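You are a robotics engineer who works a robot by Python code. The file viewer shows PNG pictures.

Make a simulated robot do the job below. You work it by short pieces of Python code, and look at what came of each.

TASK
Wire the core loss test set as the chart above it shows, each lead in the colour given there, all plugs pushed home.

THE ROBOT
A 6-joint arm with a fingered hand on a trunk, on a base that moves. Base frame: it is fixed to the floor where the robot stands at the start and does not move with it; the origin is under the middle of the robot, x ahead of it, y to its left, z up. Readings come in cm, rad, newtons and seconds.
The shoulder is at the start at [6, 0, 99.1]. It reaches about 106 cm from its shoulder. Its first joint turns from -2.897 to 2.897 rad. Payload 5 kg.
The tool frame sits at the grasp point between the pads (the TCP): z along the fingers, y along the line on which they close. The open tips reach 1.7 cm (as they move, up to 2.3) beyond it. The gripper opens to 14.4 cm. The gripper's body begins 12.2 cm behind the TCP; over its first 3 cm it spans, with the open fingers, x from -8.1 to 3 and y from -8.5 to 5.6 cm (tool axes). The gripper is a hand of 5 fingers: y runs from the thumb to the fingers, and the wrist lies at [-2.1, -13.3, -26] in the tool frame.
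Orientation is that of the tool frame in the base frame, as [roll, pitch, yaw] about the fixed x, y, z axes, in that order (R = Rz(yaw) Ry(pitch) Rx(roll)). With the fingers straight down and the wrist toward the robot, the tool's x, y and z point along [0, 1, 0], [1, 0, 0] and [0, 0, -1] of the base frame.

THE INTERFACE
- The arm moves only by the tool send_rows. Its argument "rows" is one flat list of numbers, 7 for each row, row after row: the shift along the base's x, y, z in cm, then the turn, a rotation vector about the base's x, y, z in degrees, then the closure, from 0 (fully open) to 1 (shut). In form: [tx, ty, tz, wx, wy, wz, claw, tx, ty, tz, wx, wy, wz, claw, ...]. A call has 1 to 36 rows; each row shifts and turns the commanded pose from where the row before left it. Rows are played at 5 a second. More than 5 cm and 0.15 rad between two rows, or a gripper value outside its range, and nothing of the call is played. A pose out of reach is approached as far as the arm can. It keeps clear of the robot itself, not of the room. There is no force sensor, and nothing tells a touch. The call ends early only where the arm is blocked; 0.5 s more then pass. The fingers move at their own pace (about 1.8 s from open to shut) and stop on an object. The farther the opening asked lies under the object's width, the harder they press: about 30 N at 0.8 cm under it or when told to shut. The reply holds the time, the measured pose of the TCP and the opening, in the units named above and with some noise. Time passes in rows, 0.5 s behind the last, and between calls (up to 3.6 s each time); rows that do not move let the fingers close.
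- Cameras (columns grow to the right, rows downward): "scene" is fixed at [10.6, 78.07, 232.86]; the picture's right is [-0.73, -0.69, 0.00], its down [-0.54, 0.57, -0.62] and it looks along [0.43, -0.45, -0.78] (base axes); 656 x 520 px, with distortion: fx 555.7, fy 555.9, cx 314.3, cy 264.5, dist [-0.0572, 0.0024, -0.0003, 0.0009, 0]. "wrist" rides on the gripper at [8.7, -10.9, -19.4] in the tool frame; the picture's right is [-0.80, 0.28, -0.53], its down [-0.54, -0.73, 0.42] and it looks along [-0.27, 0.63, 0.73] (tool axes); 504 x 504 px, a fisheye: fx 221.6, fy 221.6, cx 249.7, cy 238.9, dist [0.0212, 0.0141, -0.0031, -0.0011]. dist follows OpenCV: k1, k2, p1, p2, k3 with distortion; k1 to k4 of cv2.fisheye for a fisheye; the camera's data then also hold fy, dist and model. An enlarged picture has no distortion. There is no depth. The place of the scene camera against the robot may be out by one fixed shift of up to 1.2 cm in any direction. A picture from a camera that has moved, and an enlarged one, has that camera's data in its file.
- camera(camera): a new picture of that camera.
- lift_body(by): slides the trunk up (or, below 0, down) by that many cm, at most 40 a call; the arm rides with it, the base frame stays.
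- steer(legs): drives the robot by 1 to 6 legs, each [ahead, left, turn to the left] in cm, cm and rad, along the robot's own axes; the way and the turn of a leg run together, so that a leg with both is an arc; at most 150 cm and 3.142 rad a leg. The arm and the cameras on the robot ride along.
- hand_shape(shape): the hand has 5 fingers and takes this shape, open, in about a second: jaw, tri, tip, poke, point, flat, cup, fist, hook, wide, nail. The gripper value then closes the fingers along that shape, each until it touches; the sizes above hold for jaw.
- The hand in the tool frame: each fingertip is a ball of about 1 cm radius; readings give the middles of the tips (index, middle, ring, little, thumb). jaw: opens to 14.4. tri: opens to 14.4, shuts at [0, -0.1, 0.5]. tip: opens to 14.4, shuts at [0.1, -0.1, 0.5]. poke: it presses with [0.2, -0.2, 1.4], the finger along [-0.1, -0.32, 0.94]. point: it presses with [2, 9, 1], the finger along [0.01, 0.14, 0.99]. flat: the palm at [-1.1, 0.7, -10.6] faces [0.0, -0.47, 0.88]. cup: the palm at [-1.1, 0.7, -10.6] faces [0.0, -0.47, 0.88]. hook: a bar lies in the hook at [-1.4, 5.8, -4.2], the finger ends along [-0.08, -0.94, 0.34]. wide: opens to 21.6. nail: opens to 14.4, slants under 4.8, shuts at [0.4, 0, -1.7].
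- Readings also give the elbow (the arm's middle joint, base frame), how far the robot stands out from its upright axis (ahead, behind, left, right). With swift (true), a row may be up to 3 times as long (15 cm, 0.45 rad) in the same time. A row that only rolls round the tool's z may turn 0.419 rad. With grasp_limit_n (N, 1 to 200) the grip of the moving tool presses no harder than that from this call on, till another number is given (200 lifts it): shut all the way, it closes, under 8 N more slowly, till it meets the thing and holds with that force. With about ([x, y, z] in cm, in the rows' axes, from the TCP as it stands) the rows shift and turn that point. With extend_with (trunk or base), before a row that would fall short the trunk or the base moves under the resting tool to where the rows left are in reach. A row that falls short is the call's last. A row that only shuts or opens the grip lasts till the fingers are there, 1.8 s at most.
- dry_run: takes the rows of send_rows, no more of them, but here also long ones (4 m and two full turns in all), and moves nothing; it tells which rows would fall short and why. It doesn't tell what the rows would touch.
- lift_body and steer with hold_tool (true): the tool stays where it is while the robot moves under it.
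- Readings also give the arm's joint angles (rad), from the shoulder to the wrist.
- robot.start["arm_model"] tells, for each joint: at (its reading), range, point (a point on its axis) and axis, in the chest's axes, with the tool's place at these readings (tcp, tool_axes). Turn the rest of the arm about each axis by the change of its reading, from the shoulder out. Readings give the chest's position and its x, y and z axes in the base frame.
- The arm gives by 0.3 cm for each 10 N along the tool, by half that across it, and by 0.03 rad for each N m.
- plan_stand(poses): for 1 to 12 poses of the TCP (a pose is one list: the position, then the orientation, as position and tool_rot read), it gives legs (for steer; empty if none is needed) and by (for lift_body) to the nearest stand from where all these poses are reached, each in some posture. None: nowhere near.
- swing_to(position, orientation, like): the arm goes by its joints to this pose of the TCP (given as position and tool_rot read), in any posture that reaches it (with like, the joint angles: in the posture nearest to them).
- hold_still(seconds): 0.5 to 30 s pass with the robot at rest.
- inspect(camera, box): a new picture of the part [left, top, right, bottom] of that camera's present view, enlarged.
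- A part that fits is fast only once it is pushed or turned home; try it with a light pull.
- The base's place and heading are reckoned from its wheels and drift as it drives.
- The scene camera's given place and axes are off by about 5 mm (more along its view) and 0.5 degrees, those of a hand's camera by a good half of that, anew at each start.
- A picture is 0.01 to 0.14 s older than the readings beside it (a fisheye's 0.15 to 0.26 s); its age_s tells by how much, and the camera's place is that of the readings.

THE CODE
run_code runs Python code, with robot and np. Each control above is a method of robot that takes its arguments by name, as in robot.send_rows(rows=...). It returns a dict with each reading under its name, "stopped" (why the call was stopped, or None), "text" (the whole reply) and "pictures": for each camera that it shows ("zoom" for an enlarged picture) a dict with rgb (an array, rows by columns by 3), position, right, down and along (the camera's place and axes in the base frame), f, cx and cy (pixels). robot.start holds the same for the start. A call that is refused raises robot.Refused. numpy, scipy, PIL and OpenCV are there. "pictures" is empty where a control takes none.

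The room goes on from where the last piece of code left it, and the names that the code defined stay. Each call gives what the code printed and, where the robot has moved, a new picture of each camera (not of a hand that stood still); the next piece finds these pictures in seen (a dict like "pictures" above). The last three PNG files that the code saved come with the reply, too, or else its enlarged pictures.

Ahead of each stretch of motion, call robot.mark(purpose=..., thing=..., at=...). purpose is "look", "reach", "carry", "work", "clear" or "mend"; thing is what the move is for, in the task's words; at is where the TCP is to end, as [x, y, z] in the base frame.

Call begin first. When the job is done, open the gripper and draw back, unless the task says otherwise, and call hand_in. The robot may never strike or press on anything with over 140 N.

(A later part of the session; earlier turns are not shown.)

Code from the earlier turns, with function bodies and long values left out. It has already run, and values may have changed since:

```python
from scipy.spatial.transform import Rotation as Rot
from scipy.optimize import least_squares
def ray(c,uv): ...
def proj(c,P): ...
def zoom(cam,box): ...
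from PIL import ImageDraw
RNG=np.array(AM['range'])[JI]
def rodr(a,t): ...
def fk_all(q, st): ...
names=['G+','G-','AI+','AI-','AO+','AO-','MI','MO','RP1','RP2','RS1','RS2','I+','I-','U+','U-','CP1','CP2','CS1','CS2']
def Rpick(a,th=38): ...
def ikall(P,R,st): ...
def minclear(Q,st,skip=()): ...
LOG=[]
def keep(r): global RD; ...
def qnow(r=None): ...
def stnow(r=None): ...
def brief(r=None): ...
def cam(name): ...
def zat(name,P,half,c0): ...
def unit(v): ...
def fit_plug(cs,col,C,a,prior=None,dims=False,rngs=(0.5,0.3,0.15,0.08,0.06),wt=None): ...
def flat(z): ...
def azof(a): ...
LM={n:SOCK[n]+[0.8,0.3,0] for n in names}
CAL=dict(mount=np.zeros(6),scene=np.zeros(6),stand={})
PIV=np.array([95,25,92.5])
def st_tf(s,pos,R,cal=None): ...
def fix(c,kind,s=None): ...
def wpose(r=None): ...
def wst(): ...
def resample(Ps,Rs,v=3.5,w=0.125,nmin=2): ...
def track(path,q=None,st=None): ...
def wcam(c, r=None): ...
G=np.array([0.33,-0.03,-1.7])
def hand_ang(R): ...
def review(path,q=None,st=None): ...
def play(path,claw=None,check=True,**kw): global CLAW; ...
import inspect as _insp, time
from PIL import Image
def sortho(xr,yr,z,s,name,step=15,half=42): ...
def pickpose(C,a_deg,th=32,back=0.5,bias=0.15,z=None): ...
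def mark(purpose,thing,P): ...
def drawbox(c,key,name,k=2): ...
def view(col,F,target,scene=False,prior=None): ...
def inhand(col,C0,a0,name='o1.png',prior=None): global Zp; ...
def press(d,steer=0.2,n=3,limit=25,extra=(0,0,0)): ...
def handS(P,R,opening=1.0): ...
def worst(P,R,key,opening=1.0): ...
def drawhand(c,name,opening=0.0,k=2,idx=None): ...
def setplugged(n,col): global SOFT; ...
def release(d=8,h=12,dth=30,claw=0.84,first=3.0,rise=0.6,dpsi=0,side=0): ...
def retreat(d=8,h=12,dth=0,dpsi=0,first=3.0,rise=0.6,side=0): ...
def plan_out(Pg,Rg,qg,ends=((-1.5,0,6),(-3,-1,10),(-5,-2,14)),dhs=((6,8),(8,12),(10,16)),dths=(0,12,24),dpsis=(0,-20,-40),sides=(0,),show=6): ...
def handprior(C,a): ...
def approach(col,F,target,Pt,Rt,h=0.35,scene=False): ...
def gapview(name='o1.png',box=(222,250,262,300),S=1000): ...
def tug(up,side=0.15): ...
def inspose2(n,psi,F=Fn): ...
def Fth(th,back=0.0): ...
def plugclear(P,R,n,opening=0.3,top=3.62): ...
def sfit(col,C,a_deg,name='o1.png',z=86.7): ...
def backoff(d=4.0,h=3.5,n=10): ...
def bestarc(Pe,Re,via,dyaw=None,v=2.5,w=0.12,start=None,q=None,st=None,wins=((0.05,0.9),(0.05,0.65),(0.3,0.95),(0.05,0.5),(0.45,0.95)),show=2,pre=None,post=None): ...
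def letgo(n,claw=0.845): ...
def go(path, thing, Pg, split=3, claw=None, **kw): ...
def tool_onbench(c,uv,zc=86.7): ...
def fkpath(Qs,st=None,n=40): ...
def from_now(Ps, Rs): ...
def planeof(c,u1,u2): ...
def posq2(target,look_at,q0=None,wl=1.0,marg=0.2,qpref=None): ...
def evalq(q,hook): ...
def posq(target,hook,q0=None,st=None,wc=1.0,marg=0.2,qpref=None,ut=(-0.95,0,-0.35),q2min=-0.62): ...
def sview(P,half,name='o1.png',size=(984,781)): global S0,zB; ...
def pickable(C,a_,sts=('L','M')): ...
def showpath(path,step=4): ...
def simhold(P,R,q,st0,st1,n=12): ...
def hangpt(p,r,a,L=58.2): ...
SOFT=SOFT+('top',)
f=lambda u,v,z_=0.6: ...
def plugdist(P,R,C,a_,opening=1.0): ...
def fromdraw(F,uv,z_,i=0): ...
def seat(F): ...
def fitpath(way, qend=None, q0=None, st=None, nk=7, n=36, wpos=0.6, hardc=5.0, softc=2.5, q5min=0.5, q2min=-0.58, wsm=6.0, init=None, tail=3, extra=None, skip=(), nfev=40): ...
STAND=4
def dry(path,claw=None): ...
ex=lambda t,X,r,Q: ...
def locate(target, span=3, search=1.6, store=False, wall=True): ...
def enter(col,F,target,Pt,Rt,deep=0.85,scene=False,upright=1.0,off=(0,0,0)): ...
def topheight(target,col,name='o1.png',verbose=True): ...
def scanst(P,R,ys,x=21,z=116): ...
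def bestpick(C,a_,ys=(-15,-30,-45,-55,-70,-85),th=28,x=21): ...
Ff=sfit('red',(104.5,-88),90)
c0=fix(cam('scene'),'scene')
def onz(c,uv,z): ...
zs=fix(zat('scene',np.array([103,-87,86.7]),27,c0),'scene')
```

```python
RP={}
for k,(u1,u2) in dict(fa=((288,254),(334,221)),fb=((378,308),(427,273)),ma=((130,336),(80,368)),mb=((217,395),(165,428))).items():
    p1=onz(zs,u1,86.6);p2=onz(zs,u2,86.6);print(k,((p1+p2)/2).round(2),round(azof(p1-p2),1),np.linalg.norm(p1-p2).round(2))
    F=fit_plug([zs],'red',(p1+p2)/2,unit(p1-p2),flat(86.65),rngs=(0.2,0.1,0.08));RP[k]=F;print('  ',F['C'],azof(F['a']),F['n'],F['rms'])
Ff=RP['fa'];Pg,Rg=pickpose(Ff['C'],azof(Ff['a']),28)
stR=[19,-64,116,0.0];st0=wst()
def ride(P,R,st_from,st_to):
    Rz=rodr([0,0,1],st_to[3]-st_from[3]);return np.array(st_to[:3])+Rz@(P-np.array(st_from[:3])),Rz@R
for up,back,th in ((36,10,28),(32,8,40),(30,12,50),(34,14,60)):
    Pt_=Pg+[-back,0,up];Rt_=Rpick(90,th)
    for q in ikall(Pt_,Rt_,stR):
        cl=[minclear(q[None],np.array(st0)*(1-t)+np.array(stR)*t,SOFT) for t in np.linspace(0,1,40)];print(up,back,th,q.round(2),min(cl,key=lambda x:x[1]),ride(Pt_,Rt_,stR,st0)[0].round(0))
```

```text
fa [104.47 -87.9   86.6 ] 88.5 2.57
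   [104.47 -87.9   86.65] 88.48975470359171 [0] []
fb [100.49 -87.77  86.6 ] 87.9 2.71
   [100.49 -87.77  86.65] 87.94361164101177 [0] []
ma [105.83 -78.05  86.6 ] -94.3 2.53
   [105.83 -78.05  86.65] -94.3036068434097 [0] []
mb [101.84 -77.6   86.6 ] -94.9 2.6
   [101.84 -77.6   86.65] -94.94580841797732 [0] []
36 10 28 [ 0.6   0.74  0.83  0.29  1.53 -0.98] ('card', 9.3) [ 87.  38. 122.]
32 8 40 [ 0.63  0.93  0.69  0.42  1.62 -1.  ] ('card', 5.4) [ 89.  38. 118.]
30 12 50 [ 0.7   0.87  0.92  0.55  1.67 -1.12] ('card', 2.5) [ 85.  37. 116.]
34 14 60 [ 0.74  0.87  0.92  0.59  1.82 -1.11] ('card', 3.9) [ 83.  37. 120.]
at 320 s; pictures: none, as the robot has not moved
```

```python
def sols(P,R,st,lab=''):
    o=[(q,minclear(q[None],st,SOFT)) for q in ikall(P,R,st)];print(lab,[(q.round(2).tolist(),c) for q,c in o]);return [q for q,c in o]
sols(Pg,Rg,stR,'far red');sols(Pg+[0,0,7],Rg,stR,'+7')
for C,a_ in (((104.5,-46),70),((100.7,-44.7),70),((95,-43),80),((91,-43),80),((103,-35),70),((96,-34),90)):
    sols(*pickpose(np.array([*C,86.7]),a_,28),stR,str(C))
for n,psi in (('CP1',228),('CP2',222),('CS1',218)): sols(*inspose2(n,psi,Fth(27,0.3)),stR,n)
for th in (60,90,118):
  for a_ in (90,45,0):
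    R=Rpick(a_,th);sols(np.array([103,-35,146])-R@G,R,stR,'hang th %d az %d'%(th,a_))
for n,psi in (('I-',85),):
  for y in (-15,-5,5): sols(*inspose2(n,psi,Fth(27,0.3)),[21,y,116,0],n)
```

```text
far red [([0.52, 1.43, 0.47, -1.99, -1.14, 2.73], ('plate', 12.8)), ([0.52, 1.43, 0.47, 0.53, 1.14, -1.03], ('plate', 11.0))]
+7 [([0.52, 1.29, 0.55, -2.0, -1.19, 2.8], ('plate', 17.9)), ([0.52, 1.29, 0.55, 0.48, 1.19, -1.0], ('plate', 17.0))]
(104.5, -46) [([-0.15, 0.94, 1.41, -1.66, -0.05, 2.37], ('plate', 11.4)), ([-0.15, 0.94, 1.41, 1.46, 0.05, -0.8], ('plate', 9.8))]
(100.7, -44.7) [([-0.18, 0.86, 1.57, -0.23, -0.09, 0.98], ('plate', 12.2))]
(95, -43) [([-0.17, 0.78, 1.73, -0.76, -0.24, 1.44], ('plate', 11.0)), ([-0.17, 0.78, 1.73, 2.27, 0.24, -1.82], ('plate', 11.0))]
(91, -43) [([-0.19, 0.71, 1.87, -0.51, -0.29, 1.22], ('plate', 10.1)), ([-0.19, 0.71, 1.87, 2.49, 0.29, -2.07], ('plate', 10.1))]
(103, -35) [([-0.32, 0.96, 1.36, 1.97, -0.1, -1.11], ('card', 10.2)), ([-0.32, 0.96, 1.36, -1.22, 0.1, 1.97], ('card', 11.3))]
(96, -34) [([-0.27, 0.87, 1.55, -1.31, -0.24, 1.95], ('card', 8.4)), ([-0.27, 0.87, 1.55, 1.71, 0.24, -1.32], ('card', 8.4))]
CP1 [([-0.43, 1.33, 0.66, -1.43, -1.19, 0.34], ('card', 4.9)), ([-0.43, 1.33, 0.67, 1.05, 1.19, 2.83], ('card', 4.9))]
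CP2 [([-0.4, 1.16, 0.99, -1.33, -1.09, 0.13], ('card', 6.8)), ([-0.4, 1.16, 0.99, 1.22, 1.09, 2.69], ('card', 6.8))]
CS1 [([-0.36, 1.07, 1.17, -1.25, -1.06, 0.01], ('card', 8.9)), ([-0.36, 1.07, 1.17, 1.32, 1.06, 2.59], ('card', 8.9))]
hang th 60 az 90 [([-0.1, 0.8, 0.41, -2.0, -1.25, -2.38], ('chart', 27.1)), ([-0.1, 0.8, 0.41, 0.45, 1.25, 0.07], ('chart', 27.1))]
hang th 60 az 45 [([-0.41, 0.4, 1.05, 2.79, -0.73, -1.12], ('chart', 25.7)), ([-0.41, 0.4, 1.05, -0.73, 0.73, 1.64], ('chart', 25.7))]
hang th 60 az 0 []
hang th 90 az 90 [([-0.07, 0.62, 1.02, -1.24, -1.0, -2.97], ('chart', 27.2)), ([-0.07, 0.62, 1.02, 1.37, 1.0, -0.36], ('chart', 27.2))]
hang th 90 az 45 [([-0.39, 0.32, 1.47, 0.98, -0.38, 0.81], ('chart', 25.5)), ([-0.39, 0.32, 1.47, -2.36, 0.38, -2.52], ('chart', 25.5))]
hang th 90 az 0 [([-0.67, 0.77, 0.78, 2.04, -1.56, 0.44], ('card', 20.8)), ([-0.67, 0.77, 0.78, -2.03, 1.56, 2.66], ('chart', 22.7))]
hang th 118 az 90 [([-0.13, 0.67, 1.21, 1.99, 1.17, -0.72], ('card', 25.7))]
hang th 118 az 45 [([-0.42, 0.5, 1.49, 0.69, -1.01, 1.74], ('card', 16.3))]
hang th 118 az 0 [([-0.63, 0.92, 0.8, 1.67, -1.7, 1.05], ('card', 9.5))]
I- [([-0.63, 1.27, 0.77, 2.43, -1.7, -1.87], ('card', 3.7)), ([-0.63, 1.27, 0.77, -1.75, 1.7, 0.23], ('card', 3.7))]
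I- [([-0.51, 1.08, 1.15, 2.25, -1.51, -1.8], ('card', 5.2)), ([-0.51, 1.08, 1.15, -1.77, 1.51, 0.46], ('card', 5.2))]
I- [([-0.37, 0.96, 1.38, 2.07, -1.35, -1.77], ('chart', 6.2)), ([-0.37, 0.96, 1.38, -1.84, 1.35, 0.61], ('chart', 6.2))]
at 320 s; pictures: none, as the robot has not moved
```

```python
TK={'fa':(Pg,Rg)}
for k,C,a_ in (('nA',(104.5,-46),70),('bA',(95,-43),80),('bB',(91,-43),80),('B5',(103,-35),70)): TK[k]=pickpose(np.array([*C,86.7]),a_,28)
for n,psi in (('CP1',228),('CP2',222),('CS1',218),('CS2',210)): TK[n]=inspose2(n,psi,Fth(27,0.3))
TK['ma']=pickpose(RP['ma']['C'],-94,28);TK['mb']=pickpose(RP['mb']['C'],-95,28)
def row(st):
    s=''
    for k,(P,R) in TK.items():
        qs=[q for q in ikall(P,R,st) if min((q-RNG[:,0]).min(),(RNG[:,1]-q).min())>0.08]
        if not qs: s+=' %9s'%'-';continue
        q=max(qs,key=lambda q:minclear(q[None],st,SOFT)[1]);s+=' %4.2f/%-4.0f'%(abs(q[4]),min(9,minclear(q[None],st,SOFT)[1]))
    return s
print(' '*18,''.join(' %9s'%k for k in TK))
for st in ([21,-45,116,0],[21,-52,116,0],[21,-58,116,0],[21,-64,116,0],[21,-64,106,0],[21,-64,98,0],[21,-58,104,0],[30,-68,116,0],[36,-68,116,0],[40,-68,116,0],[36,-68,106,0],[36,-62,116,0]):
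    print('%-18s'%(st[:3],),row(st))
```

```text
fa        nA        bA        bB        B5       CP1       CP2       CS1       CS2        ma        mb
[21, -45, 116]              - 0.30/9    0.46/9    0.50/9    0.17/9    1.40/3    1.33/5    1.31/8    1.23/8            -         -
[21, -52, 116]              - 0.21/9    0.39/9    0.43/9    0.10/9    1.31/4    1.23/6    1.21/8    1.13/8            -         -
[21, -58, 116]              - 0.14/9    0.33/9    0.38/9    0.06/9    1.23/4    1.16/6    1.13/9    1.05/8            -         -
[21, -64, 116]      1.07/9    0.06/9    0.26/9    0.33/9    0.10/9    1.17/5    1.08/7    1.05/9    0.97/8            -         -
[21, -64, 106]      1.16/9    0.14/9    0.17/9    0.17/9    0.19/9    1.19/5    1.09/7    1.05/9    0.93/8            -         -
[21, -64, 98]       1.27/9    0.30/9    0.25/9    0.20/9    0.34/9    1.23/5    1.11/7    1.06/9    0.92/8            -         -
[21, -58, 104]              - 0.21/9    0.26/9    0.25/9    0.16/9    1.26/4    1.17/6    1.13/9    1.02/8            -         -
[30, -68, 116]      0.89/9    0.23/9    0.38/9    0.45/9    0.26/9    1.05/6    0.99/8    0.98/9    0.93/8            -         -
[36, -68, 116]      0.88/9    0.35/9    0.49/9    0.55/9    0.36/9    1.02/6    0.98/8    0.99/9    0.97/8            - 2.43/9   
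[40, -68, 116]      0.88/9    0.42/9    0.55/9    0.62/9    0.42/9    1.01/7    0.99/8    1.00/9    0.99/8    2.40/9    2.16/9   
[36, -68, 106]      0.96/9    0.13/9    0.21/9    0.25/9    0.25/9    0.99/6    0.93/8    0.92/9    0.85/8            - 2.66/9   
[36, -62, 116]      0.97/9    0.37/9    0.53/9    0.59/9    0.36/9    1.10/6    1.07/7    1.08/9    1.05/8            - 2.38/9
at 320 s; pictures: none, as the robot has not moved
```

```python
Image.fromarray(robot.start['pictures']['scene']['rgb']).resize((1312,1040),Image.LANCZOS).save('o1.png')
print(robot.start['text'][:1500])
print(sorted({(tuple(np.round(r['robot x, y, heading'],1)),tuple(r['stands out']),round(r['chest position'][2])) for r in LOG if 'stands out' in r},key=lambda t:t[1][0])[:6])
z=zoom('scene',(330,230,620,460));Image.fromarray((255*(z['rgb']/255.)**0.6).astype(np.uint8)).resize((1312,1040),Image.LANCZOS).save('o2.png')
```

```text
t: 0.0
position: [53.54, -5.98, 119.2]
tool_rot: [3.141, 0.001, 1.569]
gripper_width: 14.36
shape: jaw
fingertips: [[0.84, 8.05, 0.44], [-1.58, 8.17, 0.62], [-3.88, 8.28, 0.02], [-6.13, 7.96, -2.62], [0.02, -8.25, 0.4]]
joint angles: [0.234, -0.241, 0.0, 1.641, -0.213, 1.314, -0.625]
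elbow: [1.55, 1.17, 134.37]
trunk travel left (down, up): [-40.0, 19.0]
robot x, y, heading: [-0.08, -0.02, -0.0]
stands out: [64.3, 31.9, 31.9, 31.9]
chest position: [-0.07, 0.03, 99.08]
chest axes: [[1.0, 0.0, -0.0004], [0.0, 1.0, -0.0003], [0.0004, 0.0003, 1.0]]
[((np.float64(20.9), np.float64(45.2), np.float64(0.0)), (49.6, 31.9, 31.9, 31.9), 116), ((np.float64(19.5), np.float64(91.6), np.float64(0.0)), (50.0, 31.9, 65.8, 31.9), 76), ((np.float64(20.5), np.float64(-7.3), np.float64(0.0)), (50.0, 31.9, 65.8, 31.9), 116), ((np.float64(19.5), np.float64(91.6), np.float64(0.0)), (50.0, 31.9, 65.7, 31.9), 116), ((np.float64(20.9), np.float64(45.2), np.float64(0.0)), (52.3, 31.9, 31.9, 31.9), 116), ((np.float64(10.6), np.float64(59.7), np.float64(0.0)), (57.2, 31.9, 31.9, 31.9), 116)]
at 320 s; pictures: o1.png, o2.png
```

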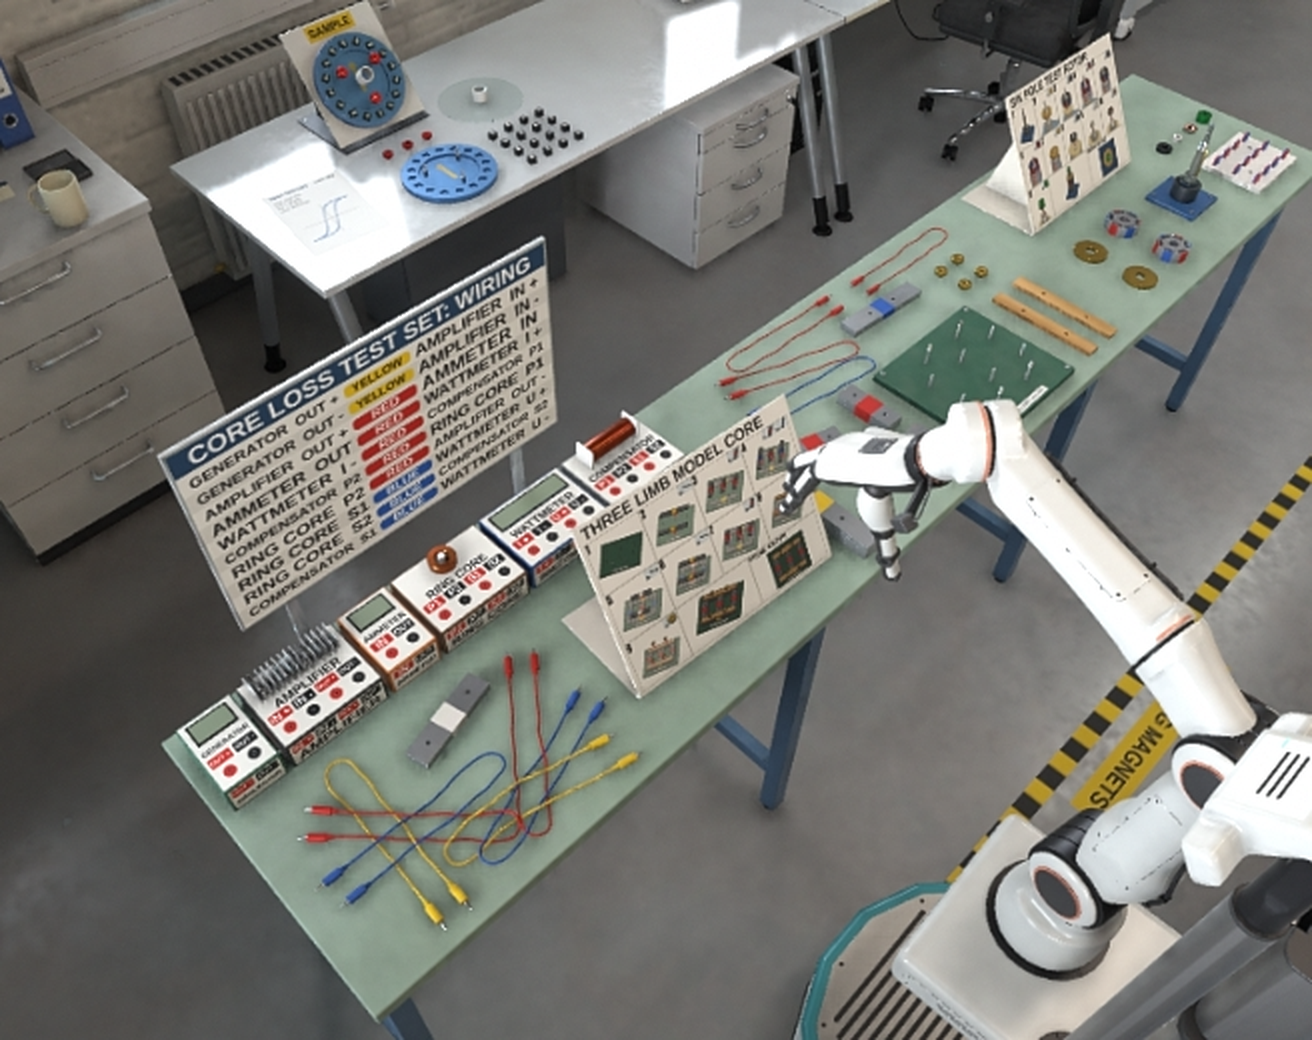

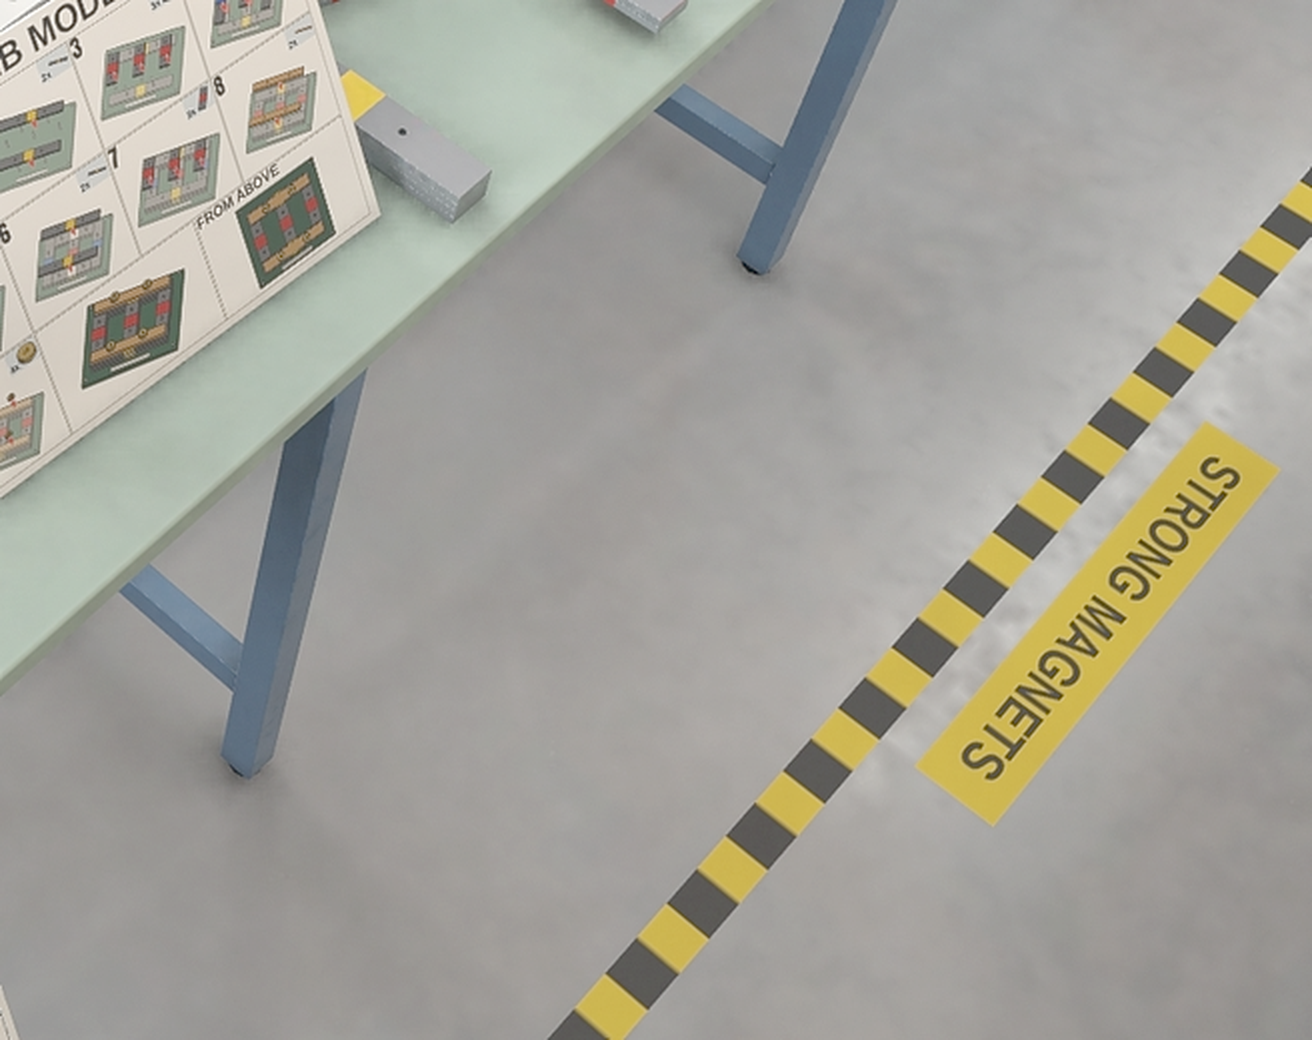

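```python
cs0=fix(robot.start['pictures']['scene'],'scene')
for z in (76,79,82):
    print(z,[onz(cs0,np.array(uv)/2,z).round(1) for uv in ((895,962),(1012,815),(1050,935),(1180,935))])
for z in (25,32): print(z,[onz(cs0,np.array(uv)/2,z).round(1) for uv in ((800,1030),(825,940),(880,898),(945,882))])
Image.fromarray(robot.start['pictures']['scene']['rgb'][380:520,380:620]).resize((1440,840),Image.LANCZOS).save('o1.png')
print(robot.start['arm_model'] if len(str(robot.start['arm_model']))<1500 else str(robot.start['arm_model'])[:1500])
```

```text
76 [array([18.1, 16.7, 76. ]), array([ 18.1, -13.7,  76. ]), array([ 4.2, -1.6, 76. ]), array([ -9.6, -14.4,  76. ])]
79 [array([17.9, 17.8, 79. ]), array([ 18. , -11.9,  79. ]), array([ 4.3, -0.1, 79. ]), array([ -9.2, -12.7,  79. ])]
82 [array([17.8, 19. , 82. ]), array([ 17.8, -10.2,  82. ]), array([ 4.5,  1.4, 82. ]), array([ -8.8, -10.9,  82. ])]
25 [array([25.6, 18.2, 25. ]), array([32.4,  2.4, 25. ]), array([ 29.7, -11.3,  25. ]), array([ 22.4, -22.5,  25. ])]
32 [array([25.1, 20.2, 32. ]), array([31.7,  4.9, 32. ]), array([29.1, -8.3, 32. ]), array([ 22. , -19.1,  32. ])]
{'at': [0.23335, -0.24155, 0.0, 1.64113, -0.21241, 1.31353, -0.62465], 'range': [[-2.86234, 2.86234], [-1.46608, 2.05949], [0.0, 0.0], [0.03491, 2.56563], [-2.86234, 2.86234], [-2.86234, 2.86234], [-3.00197, 3.00197]], 'point': [[5.97, -0.02, -17.14], [5.96, -0.03, 0.03], [3.48, 0.56, 10.33], [1.41, 1.04, 35.31], [13.34, -1.8, 41.41], [40.08, -8.16, 46.17], [44.3, -8.16, 40.58]], 'axis': [[0.0004, 0.0003, -1.0], [0.2313, 0.9729, 0.0004], [0.0, 0.0, 0.0], [0.2313, 0.9729, 0.0004], [0.9586, -0.228, 0.1708], [0.7056, 0.7023, -0.0941], [0.6022, 0.0001, -0.7983]], 'slides': [False, False, False, False, False, False, False], 'tcp': [53.43, -6.02, 20.16], 'tool_axes':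 [[0.0001, 1.0, 0.0002], [1.0, -0.0001, 0.0005], [0.0005, 0.0002, -1.0]]}
at 320 s; pictures: o1.png
```

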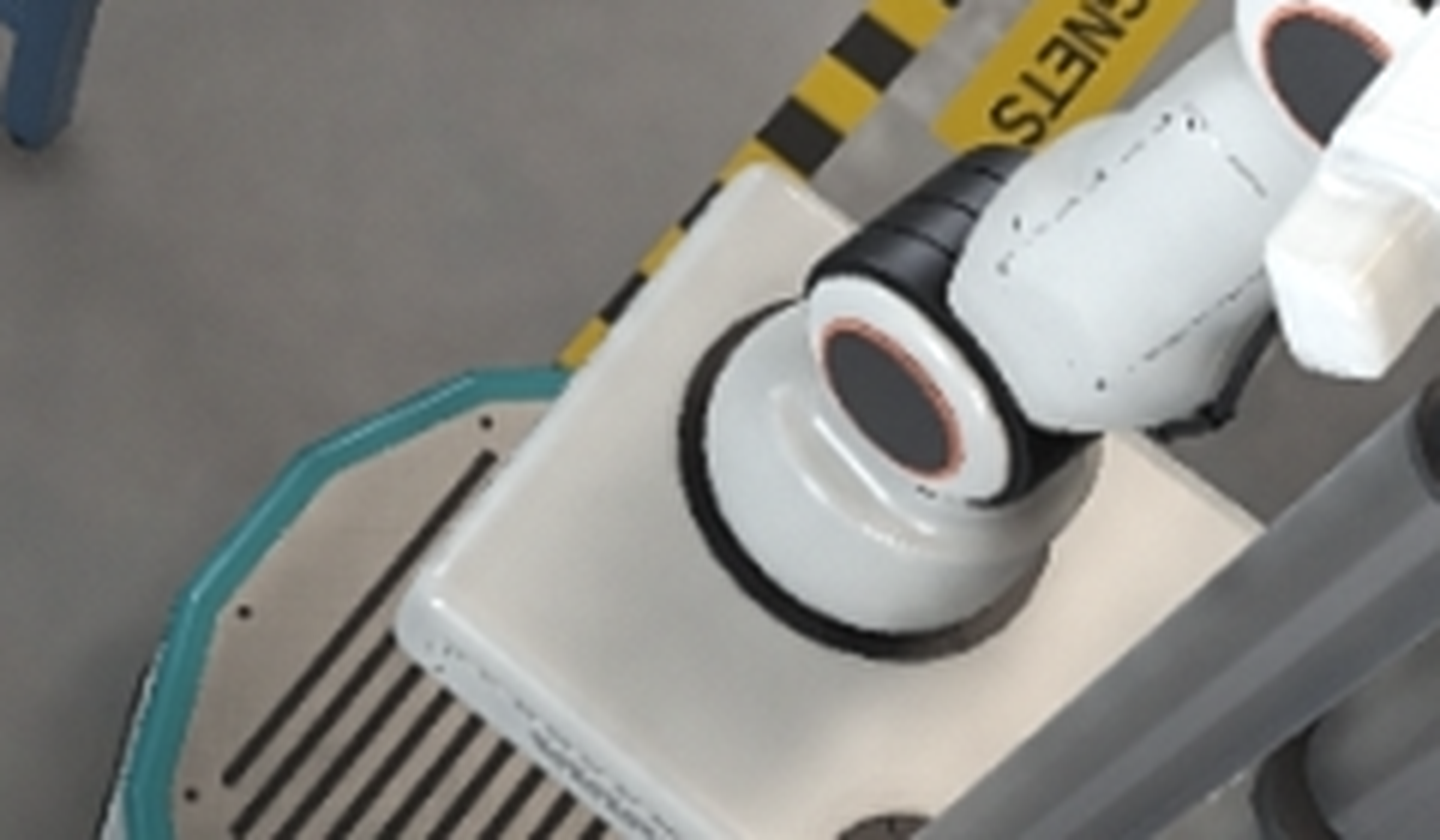

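```python
print(' '*18,''.join(' %9s'%k for k in TK))
for st in ([33,-52,116,0],[33,-56,116,0],[33,-60,116,0],[33,-56,117.5,0]): print('%-18s'%(st[:3],),row(st))
stR=[33,-56,116,0.0]
for k in TK: sols(*TK[k],stR,k)
way=[np.array(st0),np.array([20,-32,116,0]),np.array(stR)]
def ridecheck(q,way,n=30):
    cl=[minclear(q[None],a*(1-t)+b*t,SOFT) for a,b in zip(way[:-1],way[1:]) for t in np.linspace(0,1,n)];return min(cl,key=lambda x:x[1])
for dP,a_,th in (((-8,6,36),90,28),((-8,8,36),100,10),((-8,10,36),90,0),((-5,10,38),110,0),((-10,12,36),80,10)):
    Pt_=Pg+dP;Rt_=Rpick(a_,th)
    for q in ikall(Pt_,Rt_,stR): print(dP,a_,th,q.round(2),ridecheck(q,way),ride(Pt_,Rt_,stR,st0)[0].round(0))
```

```text
fa        nA        bA        bB        B5       CP1       CP2       CS1       CS2        ma        mb
[33, -52, 116]      1.20/9    0.37/9    0.54/9    0.60/9    0.34/9    1.24/5    1.21/6    1.21/9    1.17/8            -         -
[33, -56, 116]      1.10/9    0.35/9    0.52/9    0.58/9    0.32/9    1.19/5    1.15/7    1.15/9    1.11/8            -         -
[33, -60, 116]      1.02/9    0.32/9    0.49/9    0.56/9    0.31/9    1.14/6    1.10/7    1.10/9    1.06/8            -         -
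[33, -56, 117.5]    1.09/9    0.37/9    0.55/9    0.61/9    0.35/9    1.19/6    1.16/7    1.16/9    1.13/8            -         -
fa [([0.72, 1.1, 1.09, -1.86, -1.1, 2.3], ('plate', 12.5)), ([0.72, 1.1, 1.09, 0.69, 1.1, -1.44], ('plate', 10.6))]
nA [([-0.03, 0.66, 1.98, -0.36, -0.35, 1.11], ('plate', 12.2)), ([-0.03, 0.66, 1.98, 2.61, 0.35, -2.21], ('plate', 12.0))]
bA [([-0.04, 0.54, 2.22, -0.46, -0.52, 1.15], ('plate', 11.0)), ([-0.04, 0.54, 2.22, 2.42, 0.52, -2.25], ('plate', 10.8))]
bB [([-0.04, 0.48, 2.34, -0.37, -0.58, 1.09], ('plate', 10.1)), ([-0.04, 0.48, 2.34, 2.47, 0.58, -2.35], ('plate', 10.1))]
B5 [([-0.26, 0.66, 1.97, 0.22, -0.32, 0.71], ('card', 10.7))]
CP1 [([-0.4, 0.85, 1.6, -1.16, -1.19, -0.2], ('card', 5.4)), ([-0.4, 0.85, 1.6, 1.33, 1.19, 2.29], ('card', 5.4))]
CP2 [([-0.37, 0.77, 1.75, -1.07, -1.15, -0.3], ('card', 6.7)), ([-0.37, 0.77, 1.75, 1.44, 1.15, 2.21], ('card', 6.7))]
CS1 [([-0.32, 0.72, 1.85, -1.02, -1.15, -0.37], ('card', 8.9)), ([-0.32, 0.72, 1.85, 1.5, 1.15, 2.15], ('card', 8.9))]
CS2 [([-0.29, 0.66, 1.99, -0.88, -1.11, -0.48], ('card', 7.9)), ([-0.29, 0.66, 1.99, 1.66, 1.11, 2.06], ('card', 7.9))]
ma []
mb []
(-8, 6, 36) 90 28 [ 0.74  0.43  1.3  -1.91 -1.5   2.81] ('card', 9.3) [ 75.  35. 122.]
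(-8, 6, 36) 90 28 [ 0.74  0.43  1.3   0.36  1.5  -1.2 ] ('card', 9.3) [ 75.  35. 122.]
(-8, 8, 36) 100 10 [ 0.62  0.32  1.38 -2.14 -1.34  2.6 ] ('card', 9.4) [ 75.  37. 122.]
(-8, 8, 36) 100 10 [ 0.62  0.32  1.38  0.24  1.34 -1.3 ] ('card', 9.4) [ 75.  37. 122.]
(-8, 10, 36) 90 0 [ 0.5   0.15  1.58 -2.48 -1.01  2.74] ('card', 9.4) [ 75.  39. 122.]
(-8, 10, 36) 90 0 [ 0.5   0.15  1.58  0.12  1.01 -0.94] ('card', 9.4) [ 75.  39. 122.]
(-5, 10, 38) 110 0 [ 0.53  0.33  1.3  -2.23 -1.33  2.5 ] ('card', 11.4) [ 78.  39. 124.]
(-5, 10, 38) 110 0 [ 0.53  0.33  1.3   0.16  1.33 -1.39] ('card', 11.4) [ 78.  39. 124.]
(-10, 12, 36) 80 10 [ 0.53  0.08  1.69 -2.41 -1.    2.9 ] ('card', 9.4) [ 73.  41. 122.]
(-10, 12, 36) 80 10 [ 0.53  0.08  1.69  0.2   1.   -0.78] ('card', 9.4) [ 73.  41. 122.]
at 320 s; pictures: none, as the robot has not moved
```

```python
for qt in ([0.6,0.42,1.35,-0.9,-1.0,0.6],[0.6,0.45,1.25,-0.8,-0.9,0.4],[0.55,0.5,1.2,-0.7,-0.9,0.3]):
    qt=np.array(qt);p,r,*_=fk_all(qt,st0);print(qt,(p+r@G).round(0),np.round(hand_ang(r)),ridecheck(qt,way))
qt=np.array([0.6,0.42,1.35,-0.9,-1.0,0.6])
pre=backoff(4,4);Q0,ok=track(resample(*pre,1.5,0.1))
Ps,Rs,Q=fitpath([[91,26,106]],qt,Q0[-1],nk=6)
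Ps=pre[0][:-1]+Ps;Rs=pre[1][:-1]+Rs
path=resample(Ps,Rs,2.8,0.13);review(path);showpath(path,3);print(dry(path))
```

```text
[ 0.6   0.42  1.35 -0.9  -1.    0.6 ] [ 94.  32. 142.] [150. -73.] ('chart', 10.9)
[ 0.6   0.45  1.25 -0.8  -0.9   0.4 ] [ 95.  28. 148.] [149. -82.] ('chart', 12.7)
[ 0.55  0.5   1.2  -0.7  -0.9   0.3 ] [ 97.  30. 148.] [153. -85.] ('chart', 10.9)
cost 2.0 pos err 0.0
ok True 23 / 23 qend [ 0.6   0.42  1.35 -0.9  -1.    0.6 ] min|q5| 0.67 maxstep [0.02 0.08 0.1  0.1  0.03 0.14] lim 0.76 {'boxes': 0.8, 'bench': 2.6, 'bar': 4.1, 'toroid': 2.0, 'pMI': 6.9, 'top': 4.7, 'pRS2': 0.2}
[97. 17. 94.] [114. -73.] [ 0.46  1.09  1.26  0.23 -0.67 -1.22]
[95. 22. 99.] [116. -71.] [ 0.44  0.88  1.51  0.21 -0.72 -1.13]
[ 91.  26. 105.] [122. -67.] [ 0.48  0.67  1.73 -0.08 -0.8  -0.72]
[ 90.  28. 113.] [128. -66.] [ 0.53  0.52  1.81 -0.33 -0.87 -0.36]
[ 90.  30. 120.] [135. -68.] [ 0.57  0.44  1.77 -0.53 -0.94 -0.07]
[ 91.  31. 128.] [141. -70.] [ 0.59  0.4   1.66 -0.68 -0.98  0.19]
[ 93.  31. 136.] [147. -72.] [ 0.6   0.4   1.51 -0.81 -1.    0.42]
[ 94.  32. 142.] [150. -73.] [ 0.6   0.42  1.36 -0.89 -1.    0.59]
True
at 320 s; pictures: scene, wrist
```

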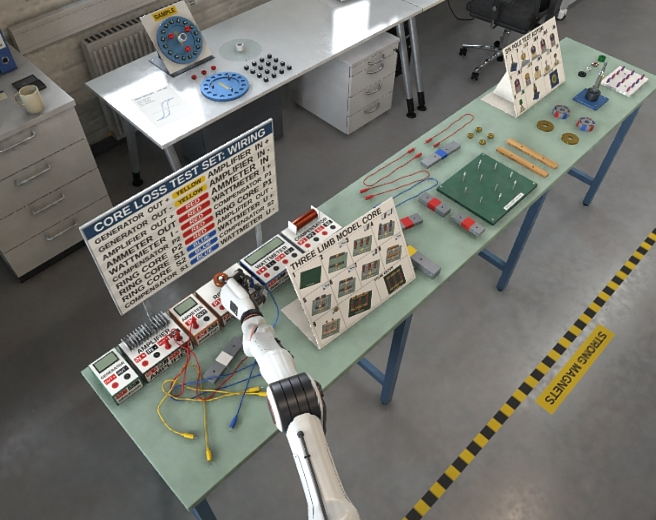

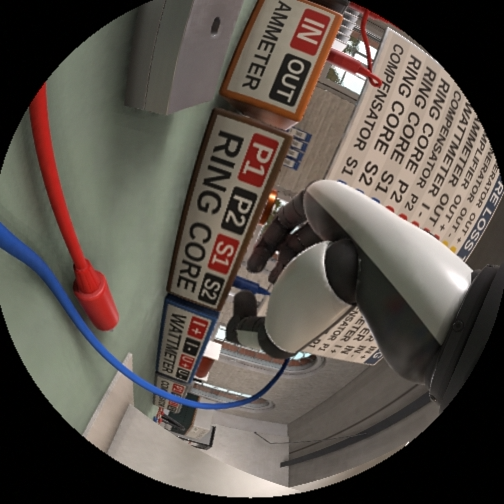

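```python
def midq(g,qa,qb,st,w=0.5):
    def res(q):
        p,r,*_=fk_all(q,st);return np.r_[p+r@G-g,(q-qa)*(1-w),(q-qb)*w]
    return least_squares(res,(np.array(qa)+qb)/2).x
qpick=[q for q in ikall(Pg,Rg,stR) if q[4]<0][0]
for g in ([80,34,122],[78,35,124]):
  for w in (0.5,0.6):
    qt=midq(np.array(g),Q0[-1],qpick,st0,w);p,r,*_=fk_all(qt,st0);print(qt,(p+r@G).round(0),np.round(hand_ang(r)),ridecheck(qt,way))
qt=midq(np.array([80,34,122]),Q0[-1],qpick,st0,0.55)
Ps,Rs,Q=fitpath([[90,26,106]],qt,Q0[-1],nk=6)
Ps=pre[0][:-1]+Ps;Rs=pre[1][:-1]+Rs
path=resample(Ps,Rs,2.8,0.13);review(path);showpath(path,3);print(dry(path),ridecheck(qt,way))
```

```text
[ 0.78  0.35  1.77 -1.07 -1.41  0.63] [ 80.  34. 122.] [155. -58.] ('card', 5.9)
[ 0.77  0.45  1.49 -1.38 -1.46  1.31] [ 80.  34. 122.] [143. -29.] ('card', 5.9)
[ 0.8   0.3   1.79 -1.1  -1.47  0.65] [ 78.  35. 124.] [159. -59.] ('card', 8.1)
[ 0.78  0.39  1.52 -1.4  -1.51  1.32] [ 78.  35. 124.] [147. -30.] ('card', 8.0)
cost 2.4 pos err 0.0
ok True 16 / 16 qend [ 0.78  0.41  1.62 -1.23 -1.45  0.99] min|q5| 0.67 maxstep [0.05 0.08 0.11 0.17 0.08 0.23] lim 0.79 {'boxes': 0.8, 'bench': 2.6, 'bar': 4.1, 'toroid': 2.1, 'pMI': 7.0, 'top': 4.7, 'pRS2': 0.2}
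[97. 17. 94.] [114. -73.] [ 0.46  1.09  1.27  0.23 -0.67 -1.22]
[95. 22. 99.] [118. -72.] [ 0.45  0.88  1.53  0.13 -0.78 -1.03]
[ 90.  26. 106.] [132. -68.] [ 0.58  0.69  1.74 -0.35 -1.02 -0.38]
[ 86.  29. 112.] [143. -62.] [ 0.7   0.57  1.77 -0.75 -1.22  0.2 ]
[ 82.  32. 119.] [150. -51.] [ 0.77  0.46  1.68 -1.08 -1.38  0.73]
[ 80.  34. 122.] [151. -44.] [ 0.78  0.41  1.62 -1.23 -1.45  0.99]
True ('card', 5.8)
at 320 s; pictures: scene, wrist
```

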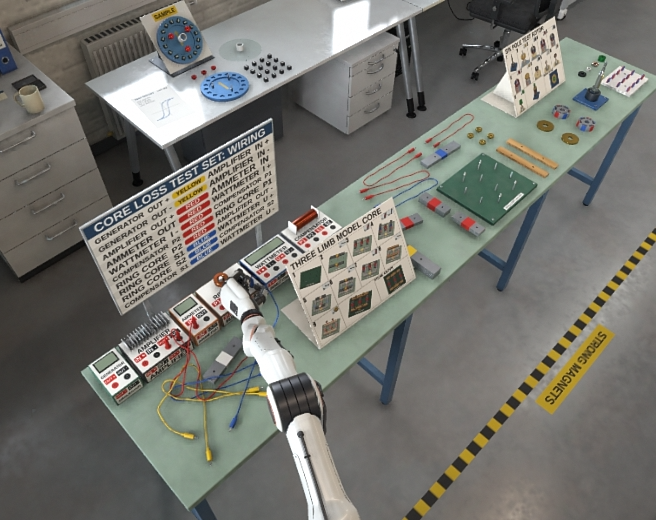

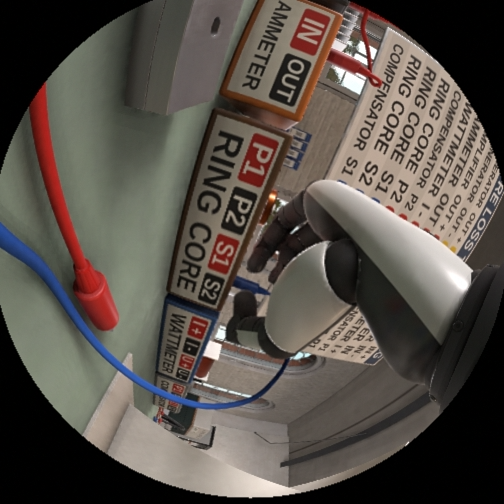

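```python
qt=midq(np.array([79,34,123.5]),Q0[-1],qpick,st0,0.55)
Ps,Rs,Q=fitpath([[90,26,106]],qt,Q0[-1],nk=6)
Ps=pre[0][:-1]+Ps;Rs=pre[1][:-1]+Rs
path=resample(Ps,Rs,2.6,0.12);review(path);assert dry(path);print(ridecheck(qt,way))
mark('clear','plug in RING CORE S2',path[-1][0]);play(path+[path[-1]])
print(qnow(),ridecheck(qnow(),way))
sortho((55,110),(0,70),86.5,17,'o1.png')
```

```text
cost 2.4 pos err 0.0
ok True 18 / 18 qend [ 0.79  0.37  1.62 -1.24 -1.47  0.99] min|q5| 0.67 maxstep [0.04 0.07 0.1  0.15 0.08 0.2 ] lim 0.78 {'boxes': 0.8, 'bench': 2.6, 'bar': 4.1, 'toroid': 2.0, 'pMI': 7.0, 'top': 4.6, 'pRS2': 0.2}
('card', 7.4)
t 323.7 stop None pos [80.78, 34.81, 122.78] rot [2.475, 0.603, 2.27] w 2.21 tips [0.38, 2.22, -1.58] [0.33, -2.33, -1.74] q [ 0.79  0.38  1.62 -1.23 -1.48  0.99] st [ 10.69  59.51 116.08   0.04]
  err [-0.05  0.06  0.09] [ 6. -5.  0.] rows 19
[ 0.79  0.38  1.62 -1.23 -1.48  0.99] ('card', 7.6)
at 324 s; pictures: scene, wrist, o1.png
```

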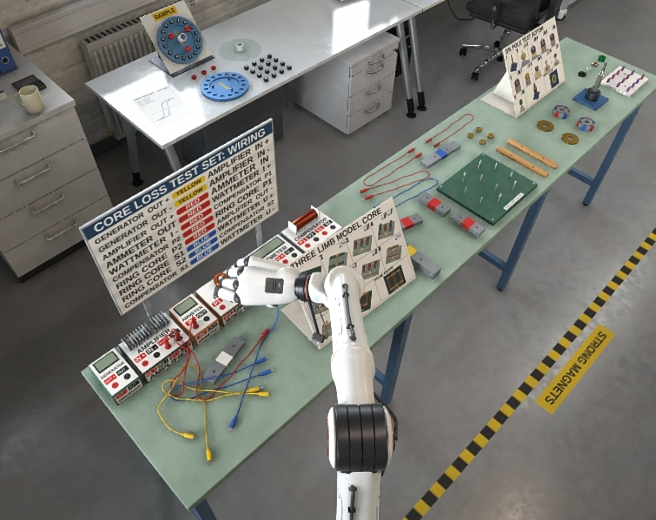

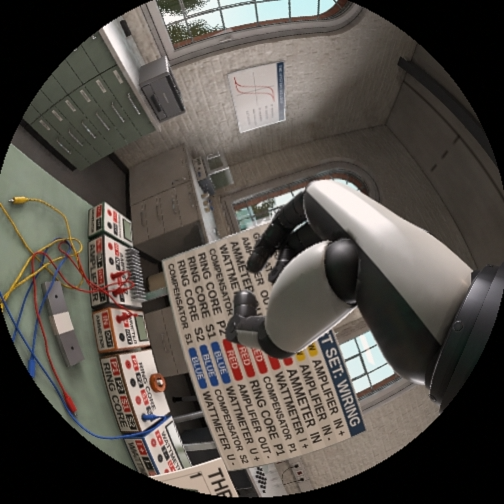

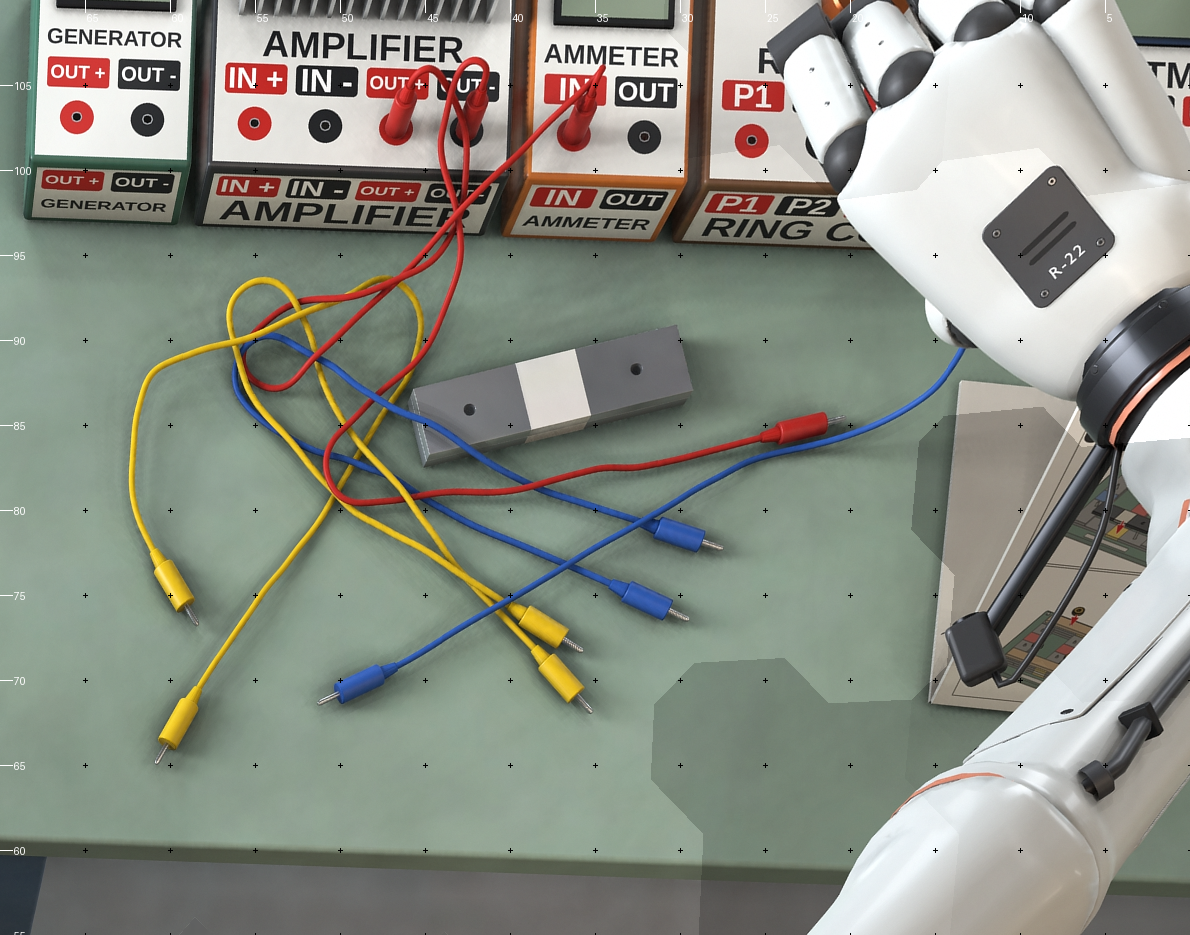

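```python
def legsfor(pts,head=None):
    st=np.array(wst());p=st[:2].copy();h=st[3];legs=[]
    for i,t in enumerate(pts):
        dh=(head-h) if (head is not None and i==0) else 0.0;d=np.array(t[:2],float)-p;m=h+dh/2
        legs.append([float(d[0]*np.cos(m)+d[1]*np.sin(m)),float(-d[0]*np.sin(m)+d[1]*np.cos(m)),float(dh)]);p=p+d;h+=dh
    return legs
def drive(pts,head=None,hold=False):
    global STAND
    legs=legsfor(pts,head);print('legs',np.round(legs,3).tolist());o=CAL['stand'].get(STAND,np.zeros(6)).copy()
    keep(robot.steer(legs=legs,hold_tool=True) if hold else robot.steer(legs=legs))
    STAND=max(list(CAL['stand'])+[STAND])+1;CAL['stand'][STAND]=o;brief();print('stand',STAND,np.round(wst(),3))
    if RD['stopped']: print(RD['text'])
def quickcal(Pt,Rt,wyaw=1.0):
    P,R=wpose();dy=wyaw*Rot.from_matrix(Rt@R.T).as_rotvec()[2];o=CAL['stand'][STAND].copy();o[5]+=dy;CAL['stand'][STAND]=o
    o[:2]+=(Pt-wpose()[0])[:2];CAL['stand'][STAND]=o;print('stand',STAND,o.round(3),np.round(wst(),3))
def overlay(name='o1.png',half=70,at='CP2'):
    Wf=wcam(cam('wrist'));c=wcam(zat('wrist',LM[at],half,Wf));I=Image.fromarray(c['rgb']).resize((1008,1008),Image.LANCZOS);D=ImageDraw.Draw(I);k=1008/c['rgb'].shape[0]
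    for n in names:
        if (LM[n]-c['position'])@c['along']>0:
            u=(proj(c,LM[n])+.5)*k;D.ellipse([u[0]-3,u[1]-3,u[0]+3,u[1]+3],outline='lime');D.text((u[0]+6,u[1]),n,fill='lime')
    I.save(name)
mark('reach','red lead',Pg)
drive([(20,-32)],0.0)
overlay()
```

```text
legs [[8.327, -92.195, -0.017]]
t 328.7 stop None pos [90.51, -56.96, 122.85] rot [2.473, 0.603, 2.242] w 2.21 tips [0.38, 2.22, -1.58] [0.33, -2.33, -1.74] q [ 0.79  0.38  1.62 -1.23 -1.48  0.99] st [ 21.1  -30.37 116.18   0.01]
stand 5 [ 19.39 -29.96 116.08  -0.01]
at 329 s; pictures: scene, wrist, o1.png
```

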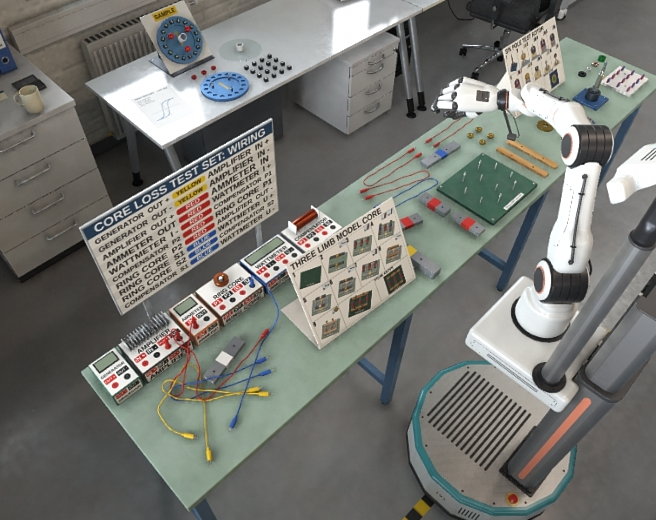

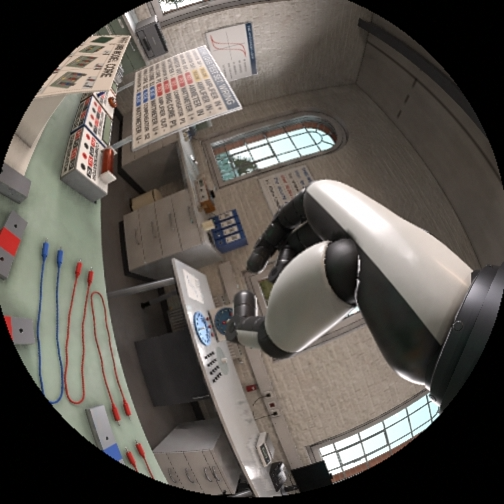

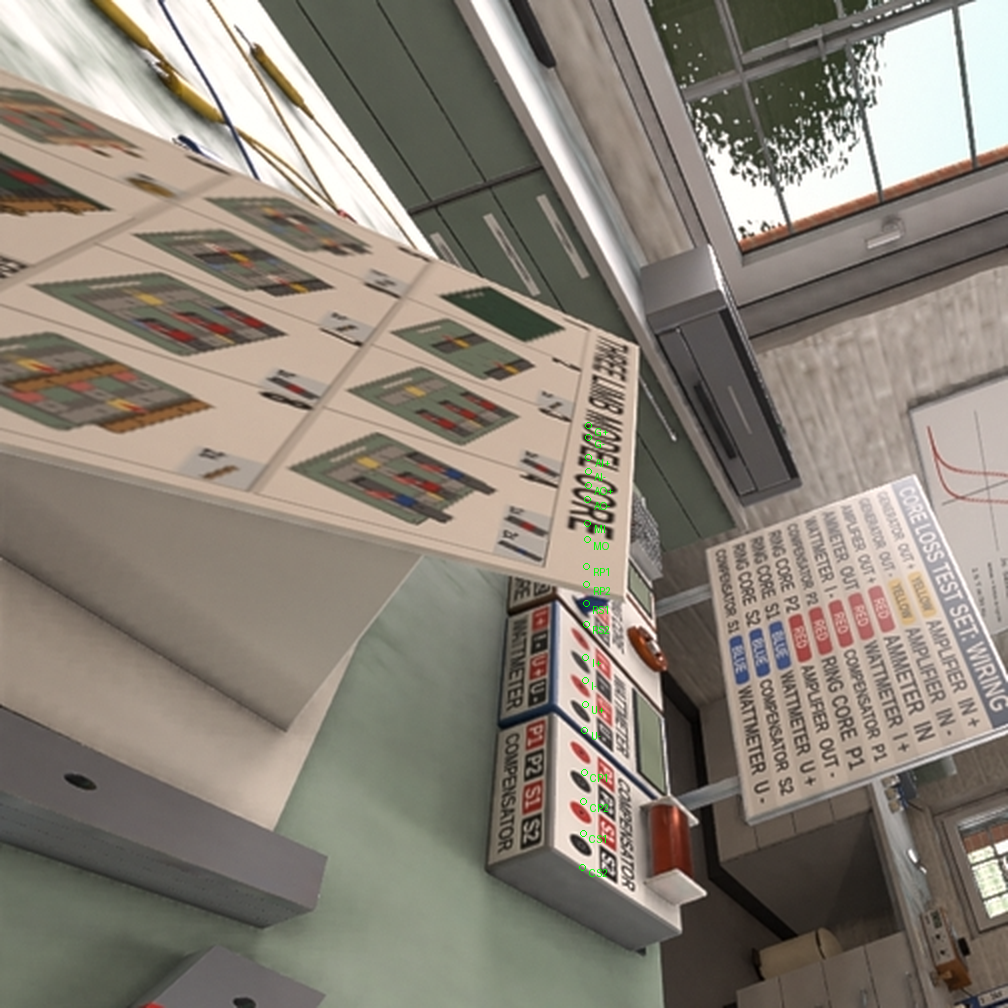

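```python
def planarfit(obs,sig=(3,3,0.03)):
    # obs: list of (world point, ray origin, ray direction) under the present correction
    def res(p):
        Rz=rodr([0,0,1],p[2]);o=[]
        for X,o_,d in obs:
            o2=c_+Rz@(o_-c_)+[p[0],p[1],0];o.append((unit(X-o2)-Rz@d)/0.002)
        return np.r_[np.concatenate(o),p/np.array(sig)]
    c_=np.array(wst()[:3]);f=least_squares(res,np.zeros(3));p=f.x;print('planar',p.round(3),'sd',np.sqrt(np.diag(np.linalg.inv(f.jac.T@f.jac))).round(3),'cost %.1f'%f.cost)
    P,R=wpose();Rz=rodr([0,0,1],p[2]);quickcal(c_+Rz@(P-c_)+[p[0],p[1],0],Rz@R)
Wf=wcam(cam('wrist'));c=wcam(zat('wrist',LM['CP2'],70,Wf));k=1008/c['rgb'].shape[0]
px=dict(CS2=(580,846),CS1=(580,811),CP2=(580,780),CP1=(580,751),**{'U-':(581,713),'U+':(580,690),'I-':(580,664),'I+':(580,637)})
planarfit([(LM[n],*ray(c,np.array(u)/k-.5)) for n,u in px.items()])
overlay(half=35)
Wf=wcam(cam('wrist'));c=wcam(zat('wrist',np.array([100,-45,86.6]),42,Wf));Image.fromarray(c['rgb']).resize((1008,1008),Image.LANCZOS).save('o2.png');cN=c
c=wcam(zat('wrist',np.array([103,-83,86.6]),42,Wf));Image.fromarray(c['rgb']).resize((1008,1008),Image.LANCZOS).save('o3.png');cF=c
for kk in RP: print(kk,(proj(cF,RP[kk]['C'])+.5)*2)
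```

```text
planar [ 0.17 -1.79 -0.01] sd [0.16 0.43 0.01] cost 6.7
stand 5 [-0.05 -3.43 -0.1   0.    0.   -0.03] [ 19.55 -31.75 116.08  -0.02]
fa [802.91 659.75]
fb [725.11 763.63]
ma [809.77 397.43]
mb [743.18 446.83]
at 329 s; pictures: o1.png, o2.png, o3.png
```

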